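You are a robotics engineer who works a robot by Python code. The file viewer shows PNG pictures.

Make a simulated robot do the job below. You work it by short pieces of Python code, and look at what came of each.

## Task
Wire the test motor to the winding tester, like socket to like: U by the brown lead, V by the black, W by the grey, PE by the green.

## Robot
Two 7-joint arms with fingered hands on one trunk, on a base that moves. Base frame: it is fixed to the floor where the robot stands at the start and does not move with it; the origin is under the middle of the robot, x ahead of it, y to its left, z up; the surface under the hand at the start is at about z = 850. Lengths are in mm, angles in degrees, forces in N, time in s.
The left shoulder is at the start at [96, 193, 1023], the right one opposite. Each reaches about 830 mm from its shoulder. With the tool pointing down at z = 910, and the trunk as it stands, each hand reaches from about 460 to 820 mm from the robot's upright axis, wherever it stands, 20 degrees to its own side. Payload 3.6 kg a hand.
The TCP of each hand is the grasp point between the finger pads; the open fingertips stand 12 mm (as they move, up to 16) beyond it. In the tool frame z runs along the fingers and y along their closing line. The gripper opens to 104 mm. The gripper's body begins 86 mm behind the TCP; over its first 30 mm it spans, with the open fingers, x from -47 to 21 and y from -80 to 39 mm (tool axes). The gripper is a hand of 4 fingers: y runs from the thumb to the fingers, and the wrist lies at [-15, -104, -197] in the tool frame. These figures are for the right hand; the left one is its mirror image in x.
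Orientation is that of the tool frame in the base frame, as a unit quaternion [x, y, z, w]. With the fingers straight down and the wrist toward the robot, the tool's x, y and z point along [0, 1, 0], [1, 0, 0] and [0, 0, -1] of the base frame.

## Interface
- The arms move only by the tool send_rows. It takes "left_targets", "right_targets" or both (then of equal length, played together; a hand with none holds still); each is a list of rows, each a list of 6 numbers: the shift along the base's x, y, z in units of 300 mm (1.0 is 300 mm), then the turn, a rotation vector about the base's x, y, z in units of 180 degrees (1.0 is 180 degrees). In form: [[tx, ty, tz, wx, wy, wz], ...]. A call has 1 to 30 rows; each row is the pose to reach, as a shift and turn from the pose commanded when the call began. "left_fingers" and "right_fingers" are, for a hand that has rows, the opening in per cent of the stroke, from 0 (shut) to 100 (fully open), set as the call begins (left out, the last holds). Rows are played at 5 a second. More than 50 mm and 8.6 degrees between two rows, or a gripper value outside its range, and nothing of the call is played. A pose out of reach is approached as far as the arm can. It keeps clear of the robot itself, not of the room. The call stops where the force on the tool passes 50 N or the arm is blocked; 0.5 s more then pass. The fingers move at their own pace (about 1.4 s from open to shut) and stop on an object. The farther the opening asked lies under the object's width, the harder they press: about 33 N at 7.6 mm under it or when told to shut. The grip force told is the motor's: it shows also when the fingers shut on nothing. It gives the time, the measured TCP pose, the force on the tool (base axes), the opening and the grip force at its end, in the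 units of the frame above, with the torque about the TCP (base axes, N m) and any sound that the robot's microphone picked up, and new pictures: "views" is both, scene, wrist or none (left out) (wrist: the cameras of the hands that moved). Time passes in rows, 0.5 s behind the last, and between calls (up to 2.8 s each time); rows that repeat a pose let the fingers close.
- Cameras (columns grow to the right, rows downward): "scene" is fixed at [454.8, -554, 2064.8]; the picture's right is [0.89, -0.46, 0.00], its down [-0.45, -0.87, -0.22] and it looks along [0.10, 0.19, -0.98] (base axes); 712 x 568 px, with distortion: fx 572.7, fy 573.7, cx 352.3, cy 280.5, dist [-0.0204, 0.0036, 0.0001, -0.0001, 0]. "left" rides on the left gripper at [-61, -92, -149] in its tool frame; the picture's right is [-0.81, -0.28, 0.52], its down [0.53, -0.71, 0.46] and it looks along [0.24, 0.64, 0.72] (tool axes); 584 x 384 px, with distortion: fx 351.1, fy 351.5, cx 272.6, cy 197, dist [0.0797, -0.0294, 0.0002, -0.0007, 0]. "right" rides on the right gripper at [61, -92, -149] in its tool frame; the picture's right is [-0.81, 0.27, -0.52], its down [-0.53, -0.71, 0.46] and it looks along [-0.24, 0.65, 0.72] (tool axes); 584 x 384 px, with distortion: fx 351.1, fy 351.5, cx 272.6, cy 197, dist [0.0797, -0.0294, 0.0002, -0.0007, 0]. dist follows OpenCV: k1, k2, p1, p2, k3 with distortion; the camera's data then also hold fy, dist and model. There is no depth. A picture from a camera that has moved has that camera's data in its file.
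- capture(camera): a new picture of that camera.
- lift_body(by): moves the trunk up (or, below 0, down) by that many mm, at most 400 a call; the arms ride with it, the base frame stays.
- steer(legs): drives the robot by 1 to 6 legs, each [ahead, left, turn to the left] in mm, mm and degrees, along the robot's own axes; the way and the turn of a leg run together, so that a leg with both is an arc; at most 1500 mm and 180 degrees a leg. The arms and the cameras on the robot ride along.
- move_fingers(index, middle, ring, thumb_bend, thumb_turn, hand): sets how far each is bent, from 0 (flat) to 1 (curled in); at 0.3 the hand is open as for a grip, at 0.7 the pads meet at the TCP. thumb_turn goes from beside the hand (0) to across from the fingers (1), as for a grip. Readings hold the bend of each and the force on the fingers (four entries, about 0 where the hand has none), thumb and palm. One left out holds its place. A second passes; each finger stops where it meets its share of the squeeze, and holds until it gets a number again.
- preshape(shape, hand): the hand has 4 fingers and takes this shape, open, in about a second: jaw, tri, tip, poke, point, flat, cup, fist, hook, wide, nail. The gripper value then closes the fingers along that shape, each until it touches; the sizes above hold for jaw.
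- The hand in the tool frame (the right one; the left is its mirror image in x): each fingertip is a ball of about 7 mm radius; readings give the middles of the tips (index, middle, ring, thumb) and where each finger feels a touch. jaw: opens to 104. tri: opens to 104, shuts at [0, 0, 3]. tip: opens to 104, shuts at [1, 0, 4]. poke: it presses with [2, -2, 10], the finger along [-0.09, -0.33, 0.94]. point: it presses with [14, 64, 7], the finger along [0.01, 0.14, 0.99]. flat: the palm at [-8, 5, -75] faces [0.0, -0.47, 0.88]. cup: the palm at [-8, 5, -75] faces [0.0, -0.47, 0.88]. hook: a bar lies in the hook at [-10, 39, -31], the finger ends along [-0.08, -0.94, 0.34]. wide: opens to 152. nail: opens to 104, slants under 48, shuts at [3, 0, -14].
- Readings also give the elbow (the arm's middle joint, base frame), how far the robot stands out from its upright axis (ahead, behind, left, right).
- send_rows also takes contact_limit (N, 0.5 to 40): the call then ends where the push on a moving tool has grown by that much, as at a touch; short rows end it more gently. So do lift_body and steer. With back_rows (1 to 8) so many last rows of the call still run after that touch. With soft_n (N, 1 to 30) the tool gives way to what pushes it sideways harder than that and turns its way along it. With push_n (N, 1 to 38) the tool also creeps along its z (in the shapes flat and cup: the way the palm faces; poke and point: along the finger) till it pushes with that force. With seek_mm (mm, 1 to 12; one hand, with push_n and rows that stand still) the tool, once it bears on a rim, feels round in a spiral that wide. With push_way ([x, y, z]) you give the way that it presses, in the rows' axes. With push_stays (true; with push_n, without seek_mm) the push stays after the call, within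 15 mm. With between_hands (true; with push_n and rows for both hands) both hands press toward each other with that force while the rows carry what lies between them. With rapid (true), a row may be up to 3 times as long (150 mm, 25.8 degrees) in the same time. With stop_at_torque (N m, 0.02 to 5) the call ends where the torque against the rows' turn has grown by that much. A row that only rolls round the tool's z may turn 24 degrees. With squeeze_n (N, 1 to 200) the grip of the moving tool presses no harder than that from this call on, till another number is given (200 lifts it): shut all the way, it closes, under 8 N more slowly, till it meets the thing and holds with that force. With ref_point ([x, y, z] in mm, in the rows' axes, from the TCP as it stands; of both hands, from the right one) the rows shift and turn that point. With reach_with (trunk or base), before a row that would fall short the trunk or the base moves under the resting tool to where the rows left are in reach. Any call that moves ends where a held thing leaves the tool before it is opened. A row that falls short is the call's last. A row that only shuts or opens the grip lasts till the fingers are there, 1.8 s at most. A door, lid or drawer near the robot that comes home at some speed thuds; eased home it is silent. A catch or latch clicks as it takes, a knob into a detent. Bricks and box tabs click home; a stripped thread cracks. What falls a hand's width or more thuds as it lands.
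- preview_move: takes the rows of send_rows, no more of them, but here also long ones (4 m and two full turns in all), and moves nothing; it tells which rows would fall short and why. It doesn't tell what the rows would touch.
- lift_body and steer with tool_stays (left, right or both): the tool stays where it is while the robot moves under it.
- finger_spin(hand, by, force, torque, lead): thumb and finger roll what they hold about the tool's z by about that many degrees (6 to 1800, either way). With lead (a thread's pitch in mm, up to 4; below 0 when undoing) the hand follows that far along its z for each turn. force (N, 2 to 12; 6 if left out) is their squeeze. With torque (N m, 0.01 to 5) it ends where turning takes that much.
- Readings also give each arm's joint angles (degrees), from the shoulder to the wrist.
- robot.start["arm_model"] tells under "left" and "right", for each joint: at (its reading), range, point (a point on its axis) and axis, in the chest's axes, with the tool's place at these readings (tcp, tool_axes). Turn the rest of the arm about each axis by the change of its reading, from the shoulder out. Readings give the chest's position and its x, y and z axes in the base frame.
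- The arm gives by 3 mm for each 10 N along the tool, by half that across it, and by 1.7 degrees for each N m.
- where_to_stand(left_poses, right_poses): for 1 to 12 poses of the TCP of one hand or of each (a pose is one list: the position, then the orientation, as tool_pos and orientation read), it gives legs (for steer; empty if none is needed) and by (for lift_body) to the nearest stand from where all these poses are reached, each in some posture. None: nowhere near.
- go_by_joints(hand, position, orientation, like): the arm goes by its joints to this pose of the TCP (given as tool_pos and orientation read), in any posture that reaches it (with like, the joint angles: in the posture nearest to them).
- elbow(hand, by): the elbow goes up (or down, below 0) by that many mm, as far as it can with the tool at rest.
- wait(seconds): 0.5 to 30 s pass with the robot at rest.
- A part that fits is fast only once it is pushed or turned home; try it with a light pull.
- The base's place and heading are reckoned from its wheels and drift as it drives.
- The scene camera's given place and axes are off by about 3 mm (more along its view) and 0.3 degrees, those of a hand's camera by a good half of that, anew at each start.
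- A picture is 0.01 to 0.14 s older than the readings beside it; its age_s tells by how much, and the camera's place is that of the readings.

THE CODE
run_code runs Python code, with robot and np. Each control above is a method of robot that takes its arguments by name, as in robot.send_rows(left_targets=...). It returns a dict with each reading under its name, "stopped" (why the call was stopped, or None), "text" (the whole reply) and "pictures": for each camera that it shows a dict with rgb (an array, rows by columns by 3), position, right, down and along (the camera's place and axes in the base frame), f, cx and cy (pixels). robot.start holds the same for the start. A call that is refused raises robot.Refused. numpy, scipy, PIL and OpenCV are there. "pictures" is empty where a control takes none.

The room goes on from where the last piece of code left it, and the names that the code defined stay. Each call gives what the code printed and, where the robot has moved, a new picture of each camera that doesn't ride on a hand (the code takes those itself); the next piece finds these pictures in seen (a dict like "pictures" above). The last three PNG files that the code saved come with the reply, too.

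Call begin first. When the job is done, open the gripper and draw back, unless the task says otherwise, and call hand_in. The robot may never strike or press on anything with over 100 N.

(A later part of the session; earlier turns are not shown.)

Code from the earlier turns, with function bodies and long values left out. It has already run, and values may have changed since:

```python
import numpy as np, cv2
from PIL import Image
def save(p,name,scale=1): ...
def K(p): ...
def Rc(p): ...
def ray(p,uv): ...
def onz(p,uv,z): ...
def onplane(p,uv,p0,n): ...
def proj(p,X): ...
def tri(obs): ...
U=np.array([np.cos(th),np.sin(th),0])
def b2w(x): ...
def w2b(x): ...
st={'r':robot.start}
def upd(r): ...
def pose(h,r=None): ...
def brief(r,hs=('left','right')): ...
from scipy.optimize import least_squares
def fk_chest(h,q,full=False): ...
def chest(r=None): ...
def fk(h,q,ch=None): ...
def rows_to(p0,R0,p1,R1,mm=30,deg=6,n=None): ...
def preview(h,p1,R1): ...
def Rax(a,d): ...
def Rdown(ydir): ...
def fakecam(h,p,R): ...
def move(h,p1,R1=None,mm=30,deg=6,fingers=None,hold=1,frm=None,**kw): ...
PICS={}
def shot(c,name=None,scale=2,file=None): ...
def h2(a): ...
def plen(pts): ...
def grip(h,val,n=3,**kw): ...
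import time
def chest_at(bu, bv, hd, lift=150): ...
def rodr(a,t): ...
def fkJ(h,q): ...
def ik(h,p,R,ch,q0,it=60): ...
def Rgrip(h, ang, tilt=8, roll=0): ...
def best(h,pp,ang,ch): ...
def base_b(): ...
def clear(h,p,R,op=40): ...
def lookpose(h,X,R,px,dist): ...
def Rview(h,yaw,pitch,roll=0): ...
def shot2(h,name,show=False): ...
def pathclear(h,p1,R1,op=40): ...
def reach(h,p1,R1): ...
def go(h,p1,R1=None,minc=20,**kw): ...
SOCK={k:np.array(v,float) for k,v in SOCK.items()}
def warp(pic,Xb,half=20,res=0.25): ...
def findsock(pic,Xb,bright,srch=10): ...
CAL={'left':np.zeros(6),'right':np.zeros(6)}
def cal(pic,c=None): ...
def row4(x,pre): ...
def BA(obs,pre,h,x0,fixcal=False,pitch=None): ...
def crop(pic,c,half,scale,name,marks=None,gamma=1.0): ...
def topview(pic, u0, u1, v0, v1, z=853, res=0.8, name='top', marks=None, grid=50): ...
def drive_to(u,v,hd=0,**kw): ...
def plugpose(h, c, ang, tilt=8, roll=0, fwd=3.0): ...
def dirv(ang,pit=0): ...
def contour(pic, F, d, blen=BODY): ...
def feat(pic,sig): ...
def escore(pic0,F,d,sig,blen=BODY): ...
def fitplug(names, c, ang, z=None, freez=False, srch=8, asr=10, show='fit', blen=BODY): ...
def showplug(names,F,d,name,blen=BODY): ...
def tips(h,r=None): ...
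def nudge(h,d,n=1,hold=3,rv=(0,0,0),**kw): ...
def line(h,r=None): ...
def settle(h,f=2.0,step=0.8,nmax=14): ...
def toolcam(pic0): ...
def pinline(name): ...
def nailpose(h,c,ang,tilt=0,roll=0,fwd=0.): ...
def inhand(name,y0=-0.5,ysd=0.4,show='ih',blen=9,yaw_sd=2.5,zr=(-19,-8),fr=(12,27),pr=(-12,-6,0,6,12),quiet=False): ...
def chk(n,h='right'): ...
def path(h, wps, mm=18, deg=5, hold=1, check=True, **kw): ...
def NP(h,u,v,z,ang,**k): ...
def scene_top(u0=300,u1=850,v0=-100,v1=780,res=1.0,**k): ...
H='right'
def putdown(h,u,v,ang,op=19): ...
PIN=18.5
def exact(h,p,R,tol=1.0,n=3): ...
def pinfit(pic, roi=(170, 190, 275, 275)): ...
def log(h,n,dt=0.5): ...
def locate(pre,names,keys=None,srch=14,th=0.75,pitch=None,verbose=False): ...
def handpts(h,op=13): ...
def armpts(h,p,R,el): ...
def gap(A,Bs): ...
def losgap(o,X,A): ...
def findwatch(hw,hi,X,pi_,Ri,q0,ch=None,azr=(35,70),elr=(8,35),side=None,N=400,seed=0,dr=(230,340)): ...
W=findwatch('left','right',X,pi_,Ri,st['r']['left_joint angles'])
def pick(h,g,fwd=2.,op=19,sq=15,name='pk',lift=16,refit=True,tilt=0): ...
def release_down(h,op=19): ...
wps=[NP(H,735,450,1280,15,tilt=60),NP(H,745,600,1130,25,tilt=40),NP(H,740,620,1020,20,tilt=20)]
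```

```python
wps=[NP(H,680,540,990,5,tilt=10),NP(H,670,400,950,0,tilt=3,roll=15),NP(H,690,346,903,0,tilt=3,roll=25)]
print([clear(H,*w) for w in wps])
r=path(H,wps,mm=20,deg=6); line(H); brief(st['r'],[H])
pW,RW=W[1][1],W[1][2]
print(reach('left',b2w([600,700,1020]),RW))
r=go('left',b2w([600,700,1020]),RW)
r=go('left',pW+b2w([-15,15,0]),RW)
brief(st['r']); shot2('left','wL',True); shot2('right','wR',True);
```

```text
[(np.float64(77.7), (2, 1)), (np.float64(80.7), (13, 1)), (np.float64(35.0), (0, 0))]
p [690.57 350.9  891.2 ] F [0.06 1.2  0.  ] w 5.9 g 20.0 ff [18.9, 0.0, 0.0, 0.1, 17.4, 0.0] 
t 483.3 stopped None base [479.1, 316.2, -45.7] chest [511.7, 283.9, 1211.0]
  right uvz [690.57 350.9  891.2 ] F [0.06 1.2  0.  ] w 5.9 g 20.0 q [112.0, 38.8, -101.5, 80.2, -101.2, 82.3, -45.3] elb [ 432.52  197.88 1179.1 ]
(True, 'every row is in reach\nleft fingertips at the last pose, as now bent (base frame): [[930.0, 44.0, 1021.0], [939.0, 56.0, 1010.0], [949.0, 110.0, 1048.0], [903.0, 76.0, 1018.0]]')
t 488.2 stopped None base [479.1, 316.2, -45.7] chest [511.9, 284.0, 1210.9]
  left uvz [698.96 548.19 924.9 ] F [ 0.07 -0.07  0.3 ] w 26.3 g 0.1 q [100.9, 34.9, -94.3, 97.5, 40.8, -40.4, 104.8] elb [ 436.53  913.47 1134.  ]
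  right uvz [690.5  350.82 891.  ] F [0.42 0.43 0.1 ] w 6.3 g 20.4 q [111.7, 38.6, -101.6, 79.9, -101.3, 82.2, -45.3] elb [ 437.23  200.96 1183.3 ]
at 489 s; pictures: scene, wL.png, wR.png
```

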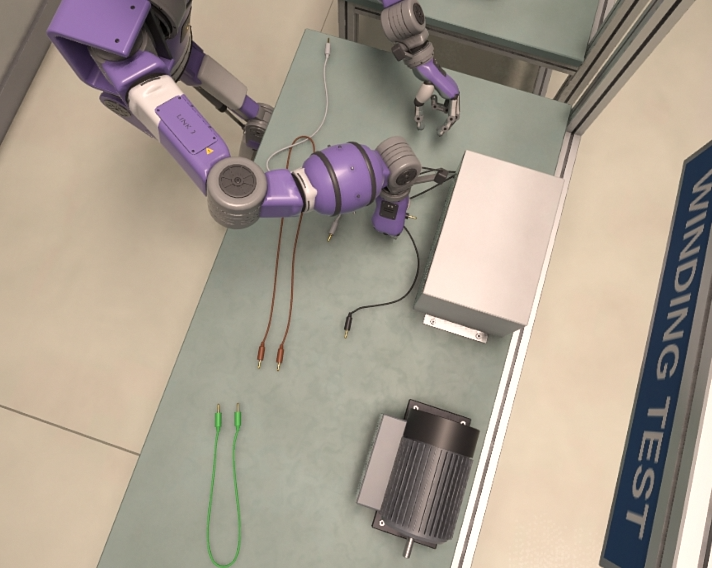

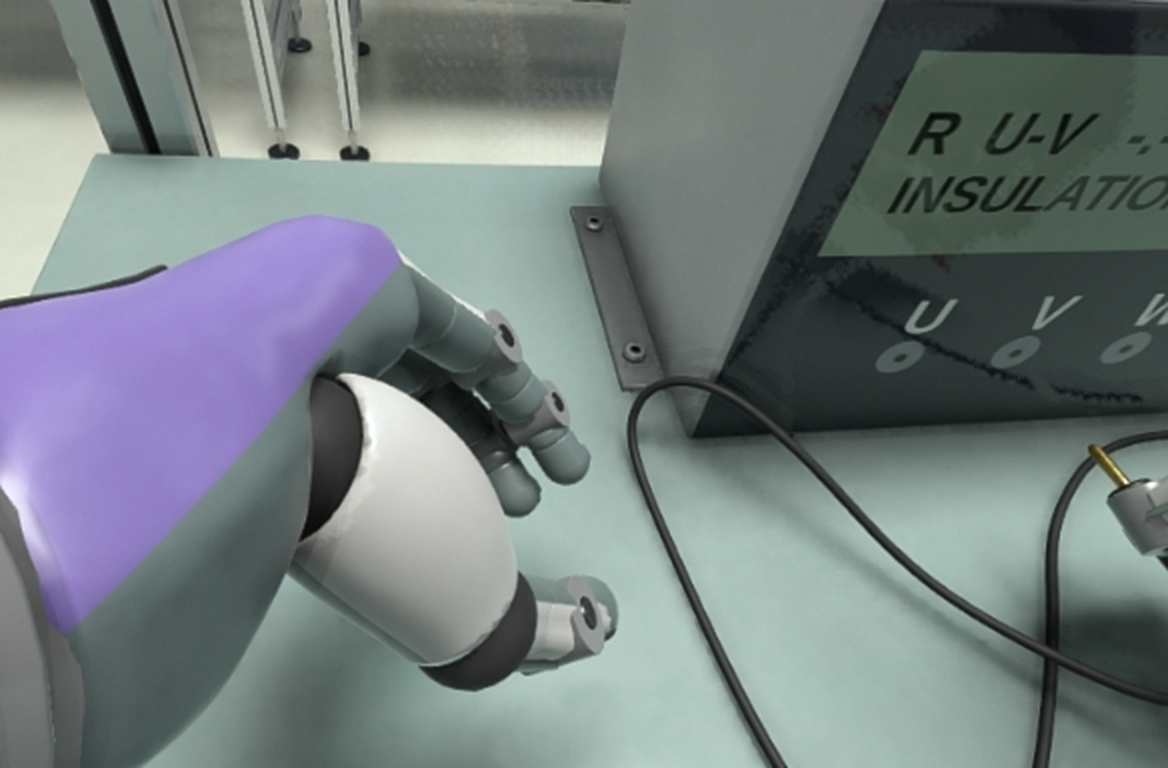

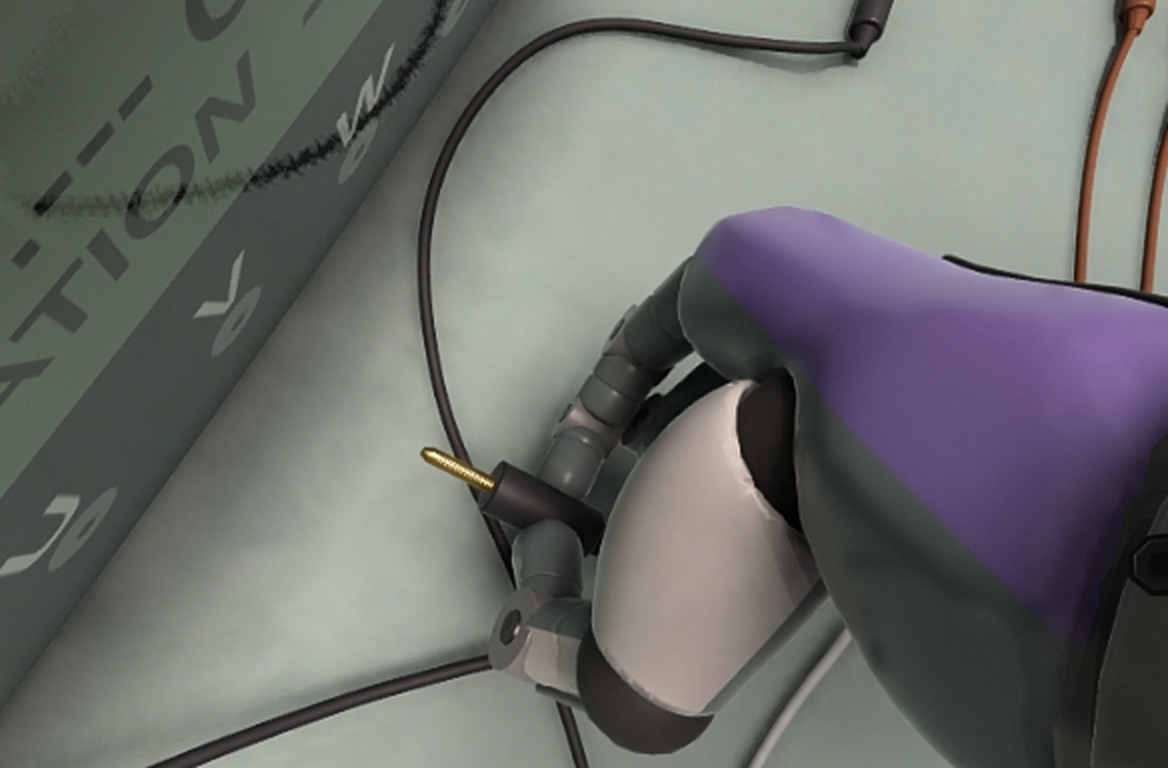

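```python
def goldline(pic,a,b,pad=14):
    # a,b: predicted pixels of the pin's base and tip
    img=np.asarray(pic['rgb']); lo=np.maximum(np.minimum(a,b)-pad,0).astype(int); hi=np.minimum(np.maximum(a,b)+pad,[img.shape[1]-1,img.shape[0]-1]).astype(int)
    sub=img[lo[1]:hi[1]+1,lo[0]:hi[0]+1].astype(np.float32)/255
    if sub.size==0: return None
    lab=cv2.cvtColor(cv2.resize(sub,None,fx=3,fy=3,interpolation=cv2.INTER_CUBIC).clip(0,1),cv2.COLOR_RGB2Lab)
    g=lab[...,2]-1.2*np.maximum(0,np.abs(lab[...,1]-1)-7); g=g-np.median(g); mx=np.percentile(g,99.3)
    if mx<8: return None
    w=np.clip((g-0.3*mx)/(0.3*mx),0,1)
    n,l=cv2.connectedComponents(cv2.morphologyEx((w>0).astype(np.uint8),cv2.MORPH_CLOSE,np.ones((5,5),np.uint8)))
    k=1+np.argmax([w[l==i].sum() for i in range(1,n)]); m=(l==k)
    m=cv2.fillConvexPoly(np.zeros(m.shape,np.uint8),cv2.convexHull(np.argwhere(m&(w>0.4))[:,::-1].astype(np.int32)),1)>0
    yy,xx=np.nonzero(m); P=np.c_[(xx+.5)/3-.5+lo[0],(yy+.5)/3-.5+lo[1]]; c=P.mean(0); e=np.linalg.eigh(np.cov((P-c).T))[1][:,1]; e*=np.sign(e@(b-a))
    for it in range(2):
        s=(P-c)@e; nrm=np.array([-e[1],e[0]]); t=(P-c)@nrm; L=s.max()-s.min(); sel=(s>s.min()+0.17*L)&(s<s.max()-0.1*L)
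        pf=np.polyfit(s[sel],t[sel],1); c=c+nrm*pf[1]; e=e+nrm*pf[0]; e/=np.linalg.norm(e)
    s=(P-c)@e; return c+e*s.min(),c+e*s.max()
def register(pic,keys,th=0.7,srch=5):
    # camera shifted so that the sockets it shows lie where the model has them
    q=cal(pic); obs=[]
    for k in keys:
        f=findsock(q,SOCK[k],k[0]=='t',srch)
        if f is not None and f[2]>th: obs.append((k,f[0],f[2]))
    if not obs: print('  no socket found in',pic['hand']); return q,np.zeros(6)
    def res(e): return np.r_[np.concatenate([(proj(cal(pic,CAL[pic['hand']]+e),b2w(SOCK[k]))[0]-uv)/0.25 for k,uv,_ in obs]),e/[1.2,1.2,1.2,.15,.15,.15]]
    s=least_squares(res,np.zeros(6),loss='soft_l1'); print('  reg',pic['hand'],[(k,round(float(m),2)) for k,_,m in obs],s.x,round(2*s.cost,1))
    return cal(pic,CAL[pic['hand']]+s.x),s.x
def measure(h,hw,regW,regH=None,show=None,guess=None):
    ph=robot.capture(camera=h)['pictures'][h]; pw=robot.capture(camera=hw)['pictures'][hw]; ph['hand']=h; pw['hand']=hw
    p,R=pose(h); s=1 if h=='right' else -1
    if isinstance(regW,dict): qw=dict(regW); qw['rgb']=pw['rgb']
    else: qw=cal(pw,CAL[hw]+regW)
    qh=cal(ph,CAL[h]+(0 if regH is None else regH))
    gF,gT=guess if guess is not None else (np.array([19*s,-.5,-11]),np.array([37.5*s,-.5,-10]))
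    L=[]
    for q in (qh,qw):
        a,b=proj(q,[p+R@gF,p+R@gT]); l=goldline(q,a,b)
        if l is None: print('pin not seen'); return None
        L.append(l)
    ns=[np.cross(ray(q,l[0]),ray(q,l[1])) for q,l in zip((qh,qw),L)]; ns=[n/np.linalg.norm(n) for n in ns]
    d=np.cross(*ns); sn=np.linalg.norm(d); d/=sn; d*=np.sign(d@(R[:,0]*s))
    T=onplane(qh,L[0][1],qw['position'],ns[1])-d*0.2
    if show:
        ims=[crop(q,(l[0]+l[1])/2,(58,45),4.5,None,list(l)+list(proj(q,[T]))+list(proj(q,[b2w(v) for v in SOCK.values()])),0.8)[0] for q,l in zip((qh,qw),L)]
        Image.fromarray(np.hstack(ims)).save(show+'.png')
    db=w2b(d); Tt=R.T@(T-p); dt=R.T@d
    print('  tip',w2b(T),'yaw %.1f pitch %.1f'%(np.degrees(np.arctan2(db[1],db[0])),np.degrees(np.arcsin(db[2]))),'in tool',Tt,dt,'sin %.2f'%sn,'w tip res',proj(qw,T)[0]-L[1][1])
    return T,d,(Tt-dt*PIN,Tt)
regL,eL=register(PICS['wL'],['tU','tV','tW']); regR,eR=register(PICS['wR'],['tU','tV','tW'])
t0=time.time(); m=measure(H,'left',regL,None,'ms'); print(time.time()-t0); m=measure(H,'left',regL,eR); print(SOCK['tV'])
```

```text
reg left [('tU', 0.91), ('tV', 0.88)] [ 0.84  0.38 -1.63 -0.02  0.29  0.02] 5.0
  reg right [('tU', 0.91), ('tV', 0.91), ('tW', 0.72)] [ 0.26  1.39  0.54 -0.03  0.05  0.03] 3.3
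  tip [725.74 350.26 906.47] yaw 3.2 pitch 1.8 in tool [ 35.7   -5.75 -12.02] [ 1.   -0.05  0.05] sin 0.71 w tip res [-0.81 -0.96]
1.8308024406433105
  tip [724.62 351.36 907.31] yaw 3.4 pitch 1.8 in tool [ 34.62  -7.11 -12.38] [ 1.   -0.06  0.05] sin 0.71 w tip res [-0.25 -0.29]
[773.32 346.41 903.14]
at 489 s; pictures: ms.png
```

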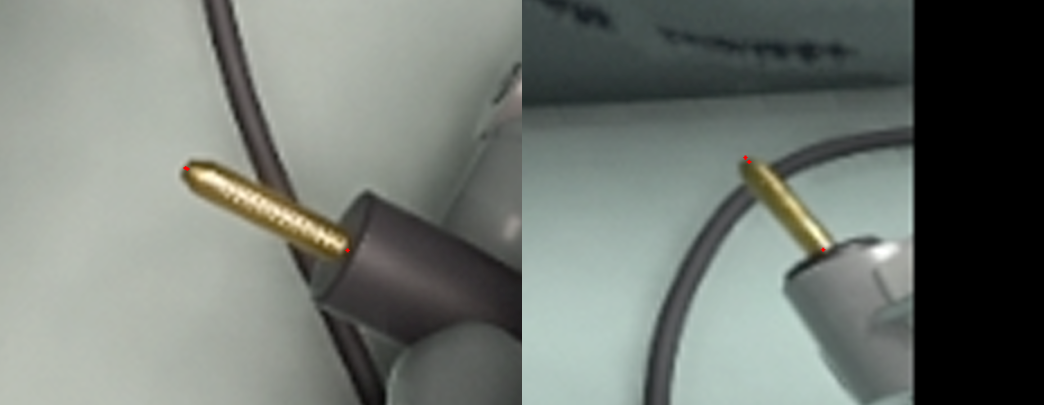

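```python
def align(h,T,d,target,n=None,hold=3,maxrot=12,**kw):
    # shift the pin's tip T (base) to target (bench) and turn its direction onto +u
    ax=np.cross(d,U); a=np.arcsin(np.linalg.norm(ax)); rv=ax/max(1e-9,np.linalg.norm(ax))*min(a,np.radians(maxrot))
    dp=b2w(target)-T; n=n or int(max(1,np.ceil(np.linalg.norm(dp)/6),np.ceil(np.degrees(np.linalg.norm(rv))/2)))
    rows=[[float(x) for x in np.r_[dp*k/n/300,rv*k/n/np.pi]] for k in range(1,n+1)]; rows+=[rows[-1]]*hold
    return upd(robot.send_rows(**{h+'_targets':rows},ref_point=[float(x) for x in T-pose(h)[0]],**kw))
T,d,gs=measure(H,'left',regL,eR)
r=align(H,T,d,SOCK['tV']-[6,0,0],contact_limit=3); line(H)
T,d,gs=measure(H,'left',regL,None,'ms',gs); print(w2b(T)-SOCK['tV']); shot('left','wL2');
```

```text
tip [724.69 351.37 907.31] yaw 3.3 pitch 1.5 in tool [ 34.69  -7.11 -12.37] [ 1.   -0.05  0.05] sin 0.71 w tip res [-0.32 -0.37]
p [732.68 346.67 887.7 ] F [ 0.21  0.64 -0.2 ] w 6.3 g 20.5 ff [18.6, 0.0, 0.0, 0.1, 17.0, 0.1] 
pin not seen
Traceback (most recent call last):
  File "code67", line 10, in <module>
    T,d,gs=measure(H,'left',regL,None,'ms',gs); print(w2b(T)-SOCK['tV']); shot('left','wL2');
    ^^^^^^
TypeError: cannot unpack non-iterable NoneType object
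at 492 s; pictures: scene
```

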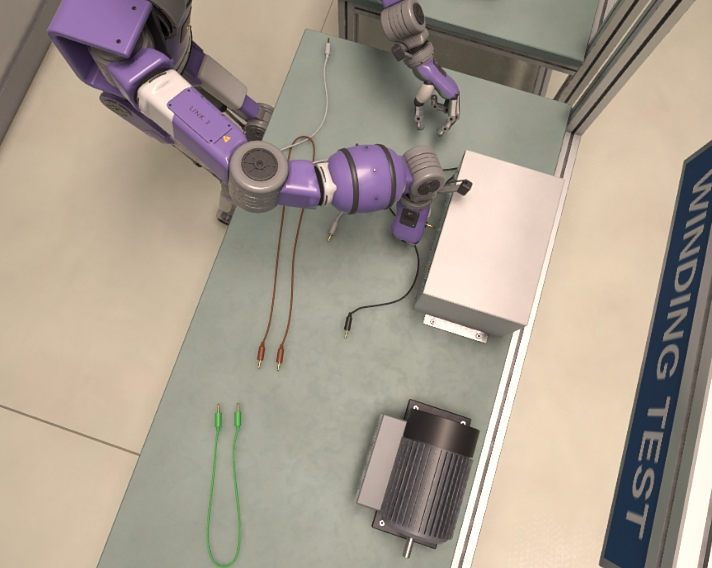

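```python
shot('left','wL2'); shot('right','wR2');
```

```text
at 492 s; pictures: wL2.png, wR2.png
```

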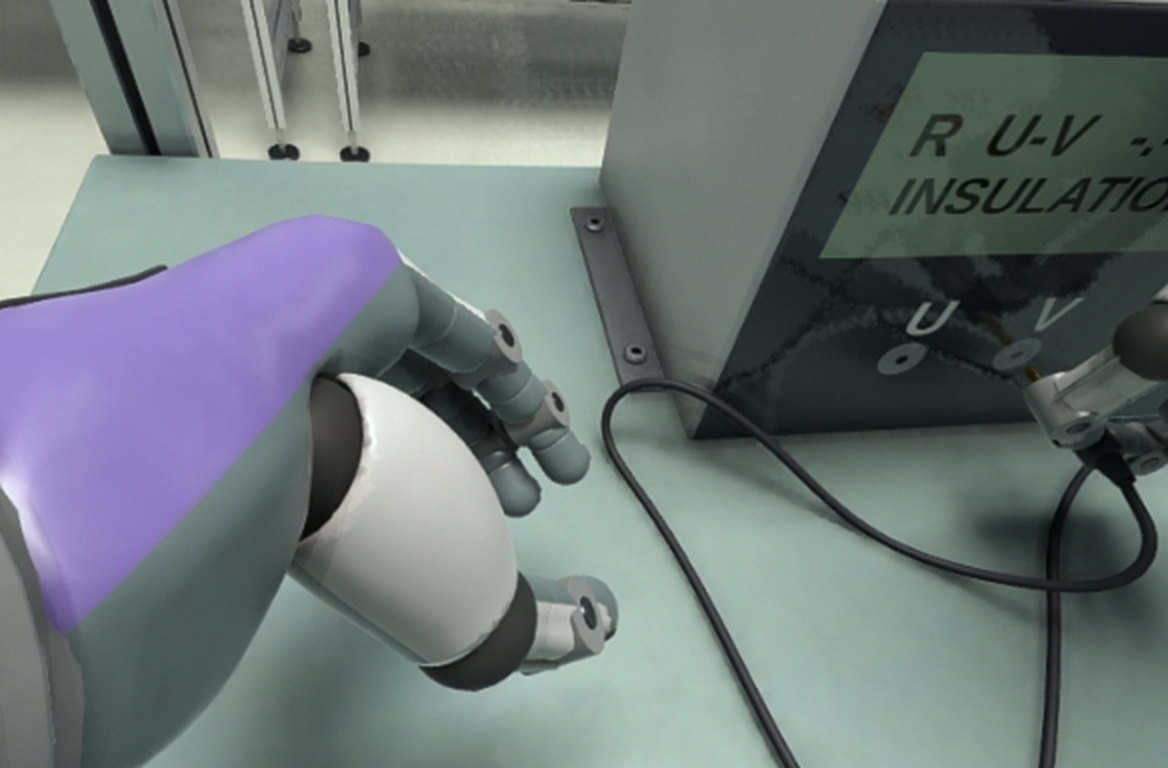

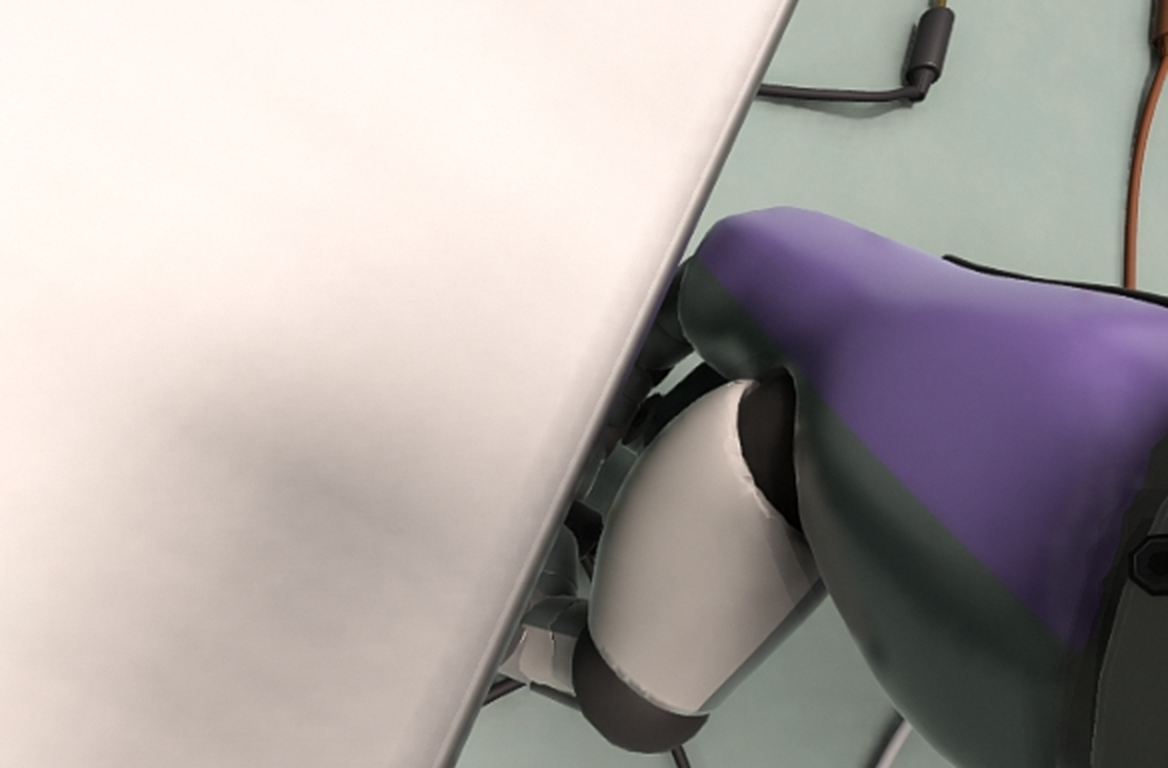

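```python
def aimview(hw,key,name='aim',keys=None,us=(0,-3,-6,-9,-12),half=(40,30),sc=12,reg=None):
    pic=robot.capture(camera=hw)['pictures'][hw]; pic['hand']=hw
    q,e=register(pic,keys or [key]) if reg is None else (dict(reg,rgb=pic['rgb']),None)
    mk=proj(q,[b2w(SOCK[key]+[u,0,0]) for u in us])
    crop(q,proj(q,b2w(SOCK[key]+[-8,0,0]))[0],half,sc,name,mk,0.6); return q
q=aimview('left','tV',keys=['tU','tV'])
```

```text
reg left [('tU', 0.93), ('tV', 0.81)] [ 0.51  0.18 -1.65 -0.    0.23 -0.01] 4.4
at 492 s; pictures: aim.png
```

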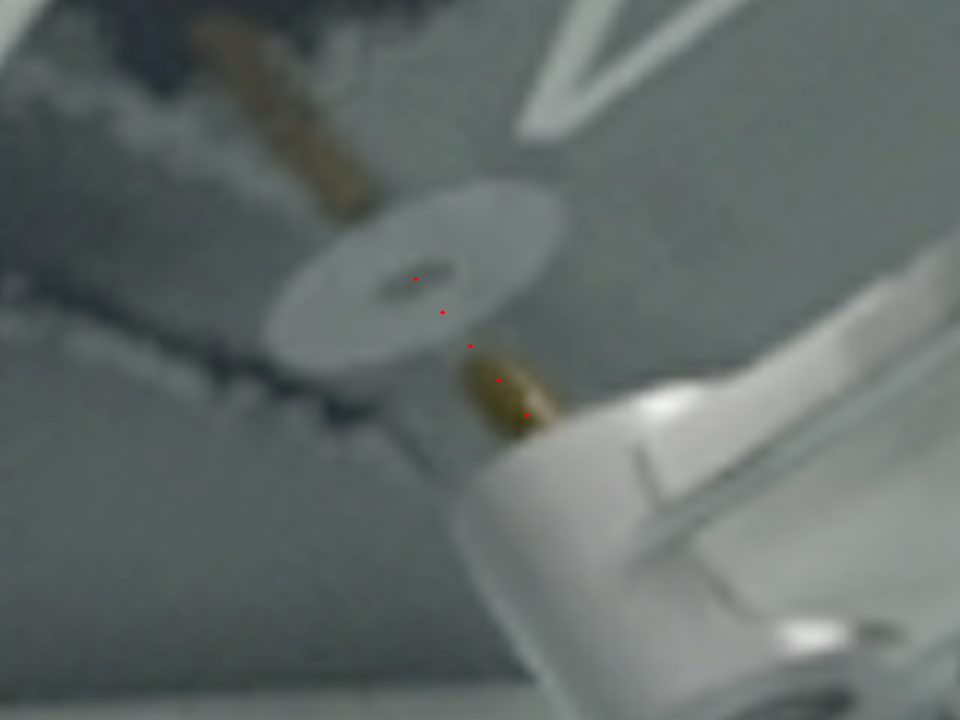

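```python
def mline(h,r=None):
    r=r or st['r']; print('p',w2b(pose(h,r)[0]),'Fm',w2b(r.get(h+'_mean force',r[h+'_ft_force'])),'w',r[h+'_width'],'g',r[h+'_gripper_force'],'tips',r[h+'_fingertips'][0],r[h+'_fingertips'][3],'touch',r.get(h+'_touch'),[k+':'+str(r[k]) for k in r if 'sound' in k or 'heard' in k],'' if not r['stopped'] else r['stopped'][:60])
tot=0
for stp in (4,2,2,2,2,2,2,2):
    r=nudge(H,[stp,0,0],hold=2); tot+=stp; print(tot,end=' '); mline(H)
    if -w2b(r[H+'_mean force'])[0]>9: break
q=aimview('left','tV',reg=q)
```

```text
4 p [736.19 348.96 888.4 ] Fm [0.41 0.17 0.14] w 6.3 g 20.4 tips [3.8, 8.7, -13.8] [3.6, -12.2, -15.1] touch [[2.8, 3.5, -12.9], None, None, [3.2, -8.3, -13.6]] [] 
6 p [738.18 347.85 887.9 ] Fm [-0.03 -0.22 -0.21] w 6.3 g 20.2 tips [3.8, 8.7, -13.8] [3.6, -12.2, -15.1] touch [[2.5, 5.2, -12.5], None, None, [3.9, -7.6, -13.4]] [] 
8 p [739.89 346.45 888.  ] Fm [-0.83  0.86  0.21] w 6.0 g 20.4 tips [3.8, 8.7, -13.8] [3.3, -11.4, -15.5] touch [[1.7, 4.0, -12.0], None, None, [3.4, -7.3, -13.7]] [] 
10 p [743.83 348.32 888.6 ] Fm [-0.25  0.36 -0.02] w 6.0 g 20.3 tips [3.8, 8.7, -13.8] [3.3, -11.4, -15.5] touch [[2.3, 3.3, -12.5], None, None, [2.8, -8.0, -14.2]] [] 
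12 p [743.05 348.67 888.8 ] Fm [-0.83  0.23  0.52] w 6.0 g 20.1 tips [3.8, 8.7, -13.8] [3.3, -11.4, -15.5] touch [[1.6, 4.5, -12.6], None, None, [3.3, -8.0, -14.4]] [] 
14 p [744.98 347.2  888.2 ] Fm [-3.15 -0.01  0.31] w 5.9 g 19.7 tips [3.8, 8.7, -13.8] [3.0, -11.6, -15.2] touch [[1.6, 5.8, -12.7], None, None, [3.0, -8.4, -13.9]] [] 
16 p [746.96 347.22 887.3 ] Fm [-3.73 -0.06  0.67] w 5.9 g 20.0 tips [3.8, 8.7, -13.8] [3.0, -11.6, -15.2] touch [[2.8, 5.4, -11.7], None, None, [1.4, -8.7, -14.3]] [] 
18 p [749.07 348.51 887.8 ] Fm [-2.48  0.1   0.53] w 5.9 g 20.0 tips [3.8, 8.7, -13.8] [3.0, -11.6, -15.2] touch [[1.9, 4.7, -12.2], None, None, [2.1, -7.7, -13.8]] []
at 498 s; pictures: scene, aim.png
```

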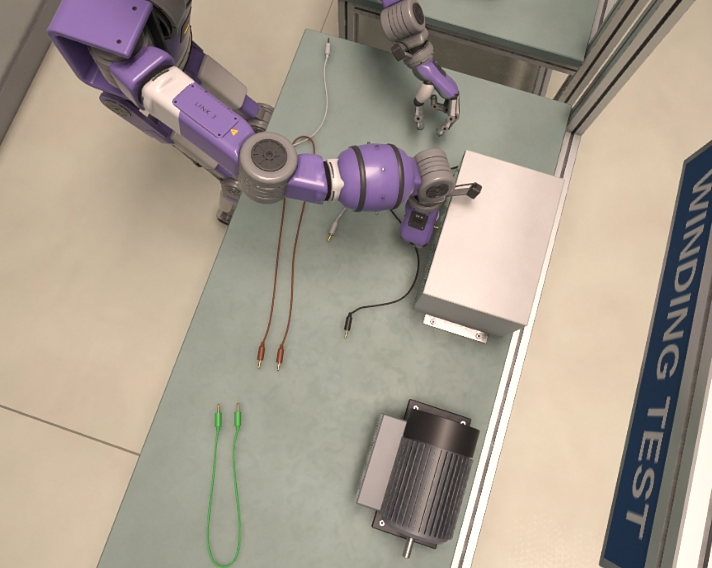

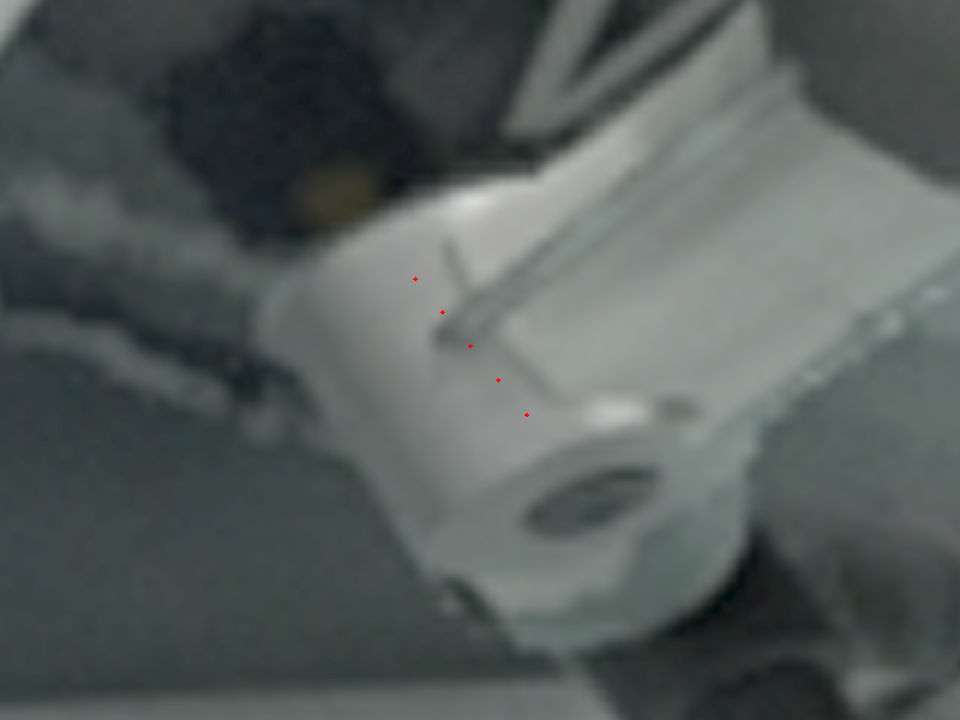

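```python
for stp in (1.5,)*7:
    r=nudge(H,[stp,0,0],hold=2); tot+=stp; print(tot,end=' '); mline(H); print('      T',w2b(r[H+'_ft_torque']),r[H+'_finger forces'])
    if -w2b(r[H+'_mean force'])[0]>9: break
shot('left','wL2');
```

```text
19.5 p [749.28 348.01 887.5 ] Fm [-2.69 -0.33  0.63] w 5.9 g 19.9 tips [3.8, 8.7, -13.8] [3.0, -11.6, -15.2] touch [[2.3, 4.8, -12.0], None, None, [1.9, -7.6, -14.2]] [] 
      T [-0.01 -0.05  0.  ] [19.7, 0.0, 0.0, 0.1, 17.5, 0.1]
21.0 p [752.33 347.4  887.7 ] Fm [-4.4  -0.14  0.06] w 5.9 g 20.7 tips [3.8, 8.7, -13.8] [3.0, -11.6, -15.2] touch [[1.6, 5.1, -11.7], None, None, [2.6, -7.7, -13.7]] [] 
      T [ 0.03 -0.08 -0.02] [19.1, 0.1, 0.1, 0.0, 17.5, 0.0]
22.5 p [751.48 347.68 888.2 ] Fm [-6.72  0.31  0.63] w 6.0 g 19.8 tips [3.8, 8.7, -13.8] [3.0, -11.6, -15.2] touch [[3.4, 5.3, -12.8], None, None, [2.8, -8.2, -14.3]] [] 
      T [-0.02 -0.08 -0.04] [18.5, 0.0, 0.0, 0.0, 17.7, 0.0]
24.0 p [753.32 347.7  888.9 ] Fm [-7.83 -0.1   0.89] w 6.0 g 20.1 tips [3.8, 8.7, -13.8] [3.0, -11.6, -15.2] touch [[3.0, 4.6, -12.8], None, None, [1.8, -8.1, -13.3]] [] 
      T [ 0.01 -0.12 -0.03] [18.4, 0.0, 0.0, 0.0, 17.7, 0.0]
25.5 p [754.45 347.42 887.9 ] Fm [-10.8   -0.15   1.08] w 6.0 g 19.7 tips [3.8, 8.7, -13.8] [3.0, -11.6, -15.2] touch [[2.7, 5.0, -12.2], None, None, [1.9, -8.7, -14.2]] [] 
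      T [ 0.05 -0.18 -0.08] [18.1, 0.1, 0.0, 0.1, 17.8, 0.0]
at 502 s; pictures: scene, wL2.png
```

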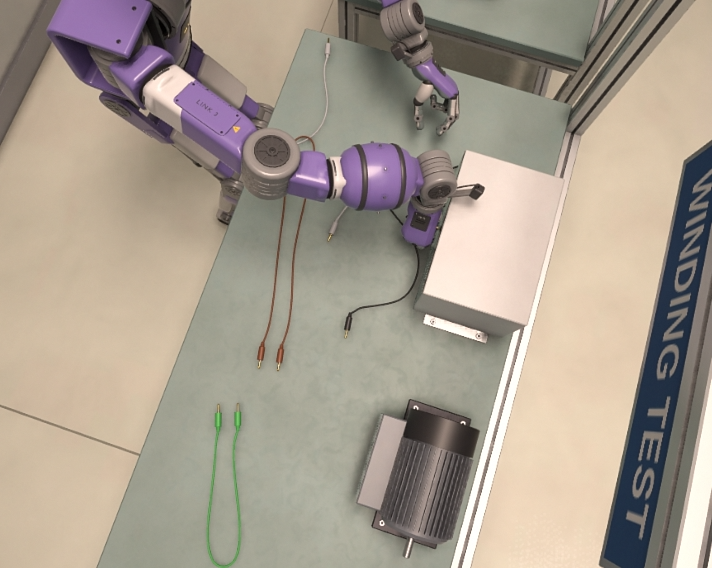

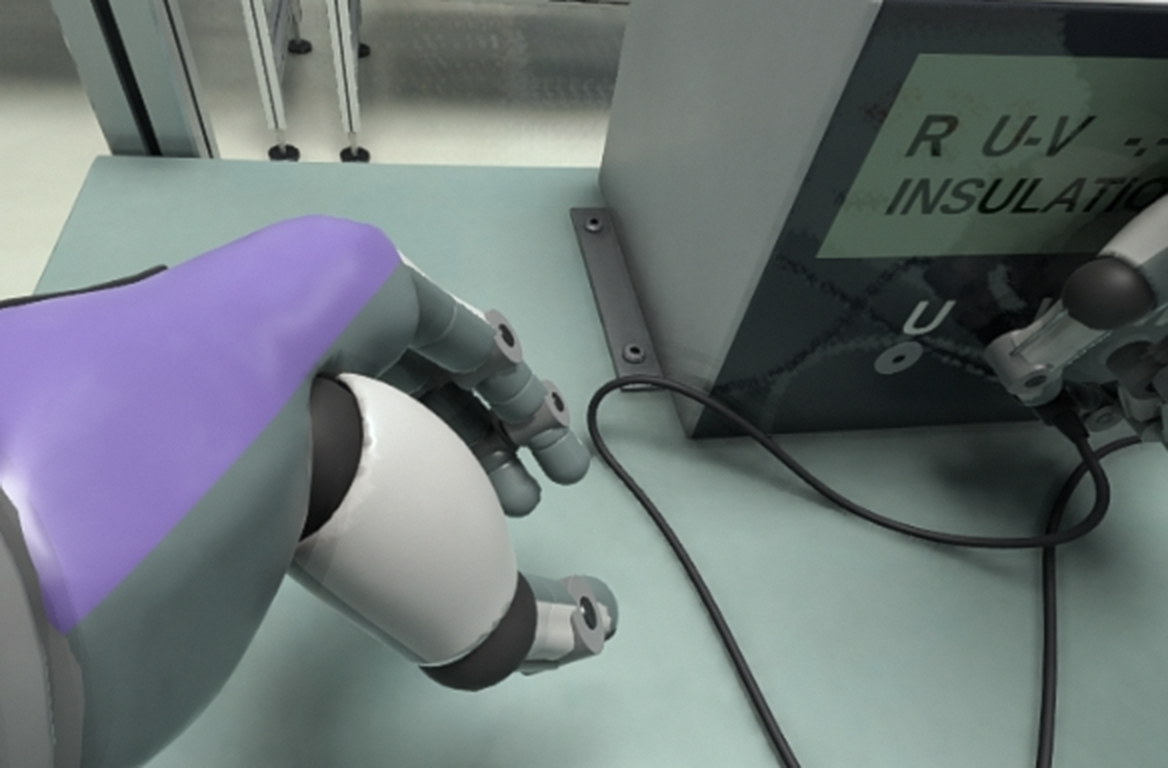

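```python
for stp in (1.2,)*4:
    r=nudge(H,[stp,0,0],hold=2); tot+=stp; print(tot,end=' '); mline(H); print('      T',w2b(r[H+'_ft_torque']),r[H+'_finger forces'])
    if -w2b(r[H+'_mean force'])[0]>16: break
print(r['text'][:200])
```

```text
26.7 p [755.16 347.43 888.  ] Fm [-11.67  -0.15   0.93] w 6.0 g 20.2 tips [3.8, 8.7, -13.8] [3.0, -11.6, -15.2] touch [[3.6, 4.8, -12.6], None, None, [2.0, -6.8, -14.4]] [] 
      T [-0.01 -0.18 -0.07] [18.2, 0.0, 0.1, 0.1, 17.7, 0.0]
27.9 p [758.19 348.8  888.4 ] Fm [-8.83  0.06  1.22] w 6.0 g 19.7 tips [3.8, 8.7, -13.8] [3.0, -11.6, -15.2] touch [[3.9, 5.1, -12.9], None, None, [1.7, -8.0, -14.4]] ['heard:snap'] 
      T [ 0.02 -0.17 -0.03] [18.5, 0.0, 0.0, 0.1, 18.0, 0.0]
29.099999999999998 p [758.9  347.39 887.1 ] Fm [-9.67  0.07  1.81] w 6.0 g 20.3 tips [3.8, 8.7, -13.8] [3.0, -11.6, -15.2] touch [[3.3, 5.5, -12.4], None, None, [2.2, -7.6, -14.3]] [] 
      T [-0.01 -0.19 -0.04] [18.1, 0.0, 0.1, 0.0, 18.7, 0.0]
30.299999999999997 p [759.19 347.39 887.1 ] Fm [-13.25   0.32   1.57] w 6.0 g 20.4 tips [3.8, 8.7, -13.8] [3.0, -11.6, -15.2] touch [[2.5, 4.6, -13.5], None, None, [2.2, -8.3, -14.0]] [] 
      T [-0.01 -0.25 -0.08] [17.8, 0.0, 0.0, 0.0, 19.1, 0.0]
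clock: 504.4
left_tool_pos: [880.6, -113.8, 925.9]
left_orientation: [0.848, 0.416, -0.305, 0.122]
left_ft_force: [-1.0, -0.4, -0.5]
left_mean force: [0.35, 0.28, 0.49]
left_ft_torque: [0.02, 0.01, -0
at 504 s; pictures: scene
```

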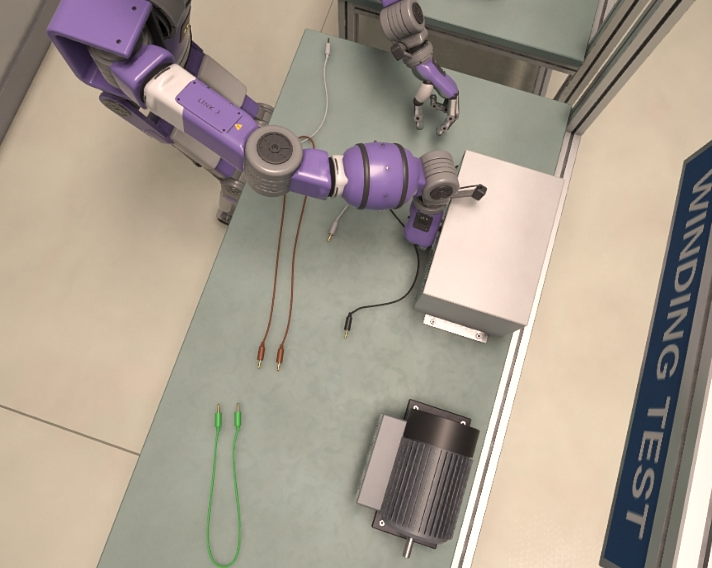

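```python
for stp in (-3,-2,-1.2,-1.2,-1.2):
    r=nudge(H,[stp,0,0],hold=2); tot+=stp; print(round(tot,1),end=' '); mline(H)
    if w2b(r[H+'_mean force'])[0]>3: break
for stp in (2,2,2,1.5,1.5):
    r=nudge(H,[stp,0,0],hold=2); tot+=stp; print(round(tot,1),end=' '); mline(H)
    if -w2b(r[H+'_mean force'])[0]>8: break
r=nudge(H,[-3.5,0,0],hold=1); mline(H)
r=grip(H,22,7); mline(H)
zt=w2b(pose(H)[1][:,2])
r=nudge(H,-zt*25+[-6,0,0],n=5,hold=0,contact_limit=4); line(H)
r=nudge(H,[-50,0,30],n=5,hold=1); line(H)
q=aimview('left','tV',keys=['tU','tW'],us=(0,-28,-38)); shot2(H,'wR2',True)
```

```text
27.3 p [758.48 347.67 887.2 ] Fm [-6.43  0.51  1.24] w 5.9 g 20.0 tips [3.8, 8.7, -13.8] [3.0, -11.6, -15.2] touch [[1.9, 4.8, -12.5], None, None, [4.0, -8.1, -14.4]] [] 
25.3 p [758.48 347.39 887.5 ] Fm [-2.23  0.44  0.86] w 5.9 g 19.9 tips [3.8, 8.7, -13.8] [3.3, -12.2, -15.3] touch [[1.6, 5.0, -11.7], None, None, [3.1, -8.2, -13.8]] [] 
24.1 p [757.92 347.38 887.6 ] Fm [ 0.78  0.35 -0.06] w 5.9 g 19.7 tips [3.8, 8.7, -13.8] [3.3, -12.2, -15.3] touch [[2.8, 4.0, -12.5], None, None, [3.0, -7.1, -13.4]] [] 
22.9 p [757.28 347.45 888.4 ] Fm [ 2.58  0.74 -0.05] w 5.9 g 20.1 tips [3.8, 8.7, -13.8] [3.2, -11.1, -15.0] touch [[1.8, 4.2, -12.1], None, None, [3.5, -7.6, -14.3]] [] 
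21.7 p [756.78 347.65 888.6 ] Fm [5.31 0.35 0.43] w 5.9 g 20.1 tips [3.8, 8.7, -13.8] [3.2, -11.1, -15.0] touch [[2.6, 4.3, -11.5], None, None, [3.5, -8.1, -14.2]] [] 
23.7 p [756.85 347.73 888.6 ] Fm [2.05 0.89 0.35] w 6.0 g 20.3 tips [3.8, 8.7, -13.8] [3.2, -11.1, -15.0] touch [[1.3, 3.7, -12.0], None, None, [4.4, -8.0, -14.0]] [] 
25.7 p [757.28 347.59 888.6 ] Fm [-2.04  0.43  0.47] w 5.9 g 20.2 tips [3.8, 8.7, -13.8] [3.2, -11.1, -15.0] touch [[1.7, 3.9, -12.5], None, None, [4.3, -8.8, -13.2]] [] 
27.7 p [756.49 348.22 888.  ] Fm [-6.88  0.52  0.82] w 5.9 g 20.7 tips [3.8, 8.7, -13.8] [3.3, -12.3, -14.4] touch [[1.8, 4.6, -11.9], None, None, [3.5, -7.6, -13.8]] [] 
29.2 p [759.18 347.96 887.9 ] Fm [-10.59   0.19   1.42] w 6.2 g 20.2 tips [2.9, 8.8, -14.3] [3.3, -12.3, -14.4] touch [[2.4, 5.2, -12.4], None, None, [3.5, -8.8, -13.4]] [] 
p [758.76 347.96 887.9 ] Fm [-2.56  1.53  1.6 ] w 6.2 g 20.3 tips [4.5, 9.1, -13.9] [3.3, -12.3, -14.4] touch [[2.2, 5.1, -11.9], None, None, [2.5, -7.9, -14.1]] [] 
p [759.25 348.03 888.  ] Fm [-0.61 -0.01  0.14] w 25.3 g 0.1 tips [3.0, 18.7, -13.4] [2.6, -22.2, -15.5] touch None [] 
p [752.06 337.86 910.4 ] F [0.42 0.43 0.5 ] w 23.9 g 0.2 ff [0.0, 0.1, 0.0, 0.0, 0.0, 0.0] 
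p [701.01 337.41 940.4 ] F [-0.56 -0.29 -0.4 ] w 23.9 g 0.1 ff [0.1, 0.0, 0.0, 0.0, 0.1, 0.0] 
  reg left [('tU', 0.95), ('tW', 0.96)] [-0.41 -0.29 -1.87  0.03  0.17 -0.02] 3.7
at 517 s; pictures: scene, aim.png, wR2.png
```

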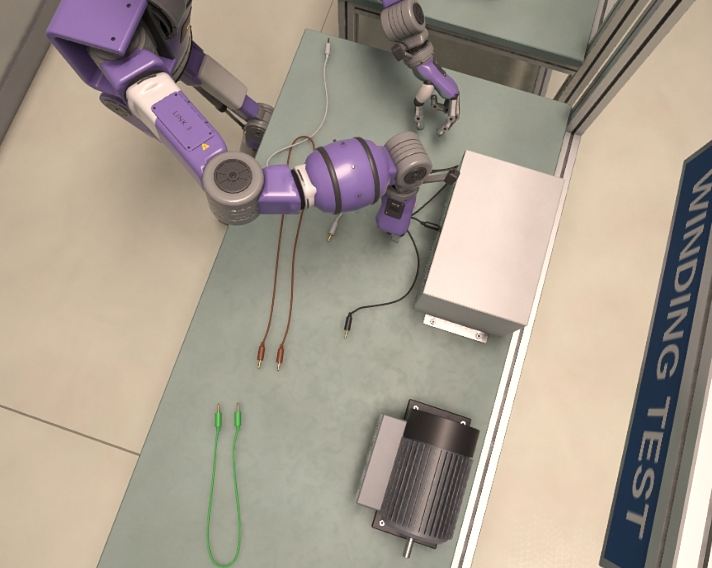

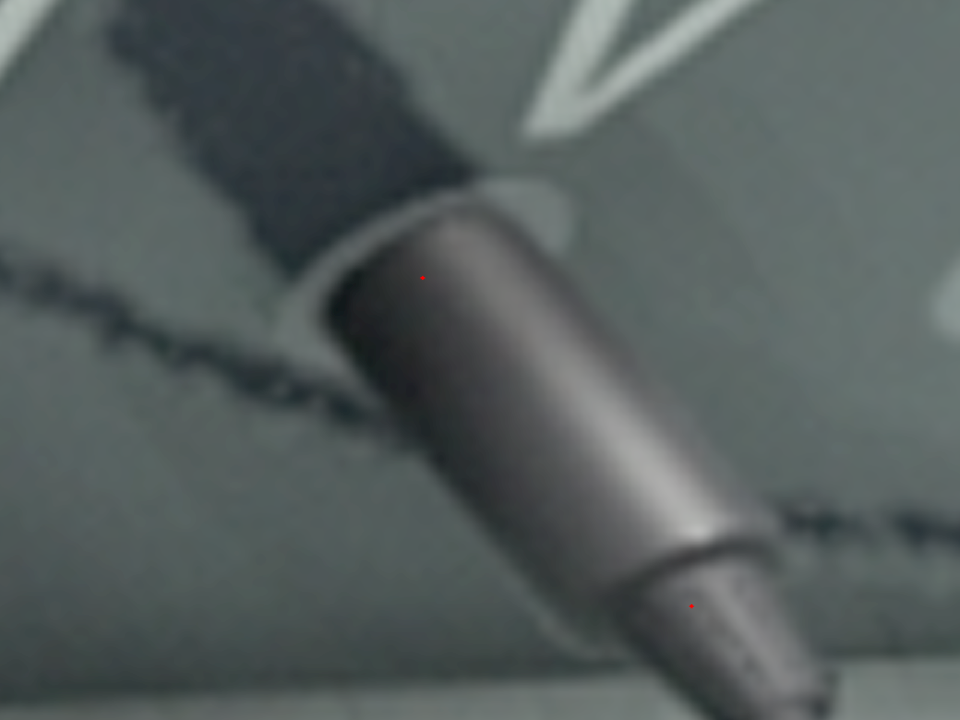

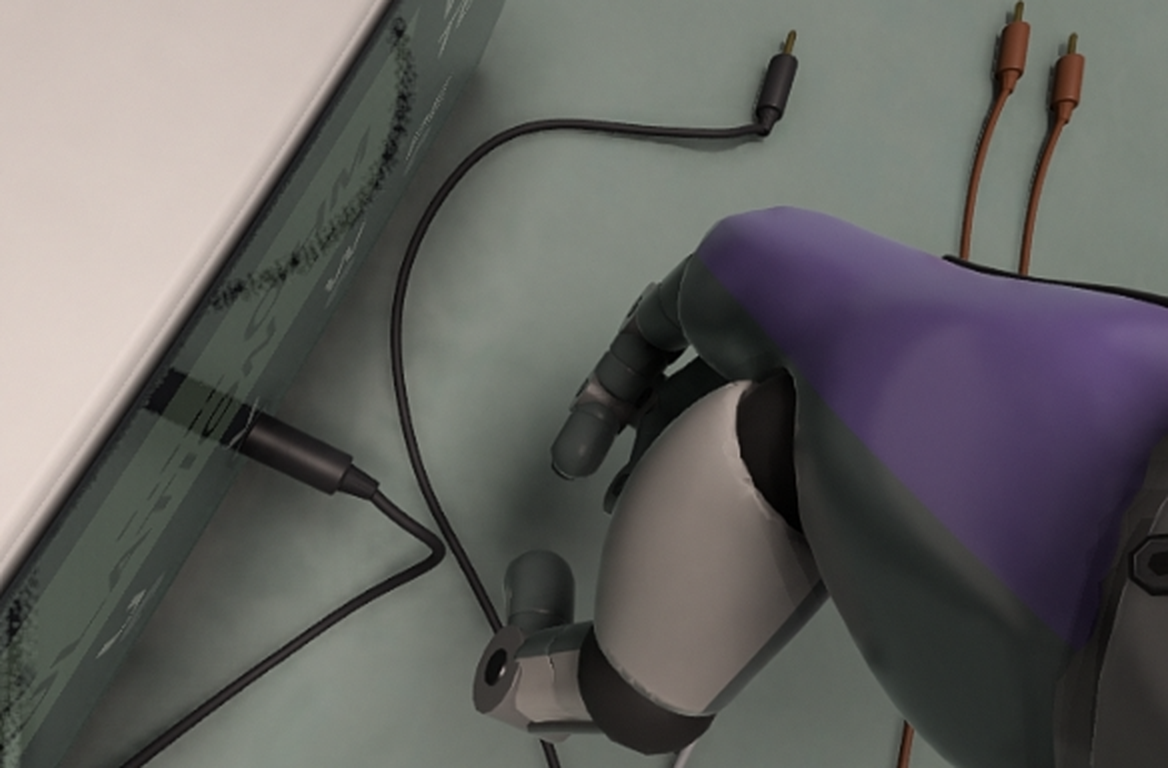

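```python
WATCH=pose('left')
go('left',b2w([600,700,1030])); go('left',b2w([500,1000,1150]),Rview('left',10,0))
r=path(H,[NP(H,620,330,980,-20),NP(H,560,315,900,-86)],mm=25,deg=6); brief(st['r'],[H])
shot2(H,'f9',True); g2=fitplug(['f9'],(557,280),-88,asr=15,show=None)
```

```text
t 525.8 stopped None base [479.1, 316.1, -45.7] chest [513.5, 282.3, 1202.7]
  right uvz [558.83 318.14 888.6 ] F [0.85 0.01 0.2 ] w 23.9 g 0.0 q [120.9, 37.9, -119.4, 79.5, -60.8, 96.6, 31.2] elb [ 441.78  198.74 1201.4 ]
plug [559.75 289.57 857.   -92.9 ] score 2.99
at 526 s; pictures: scene, f9.png
```

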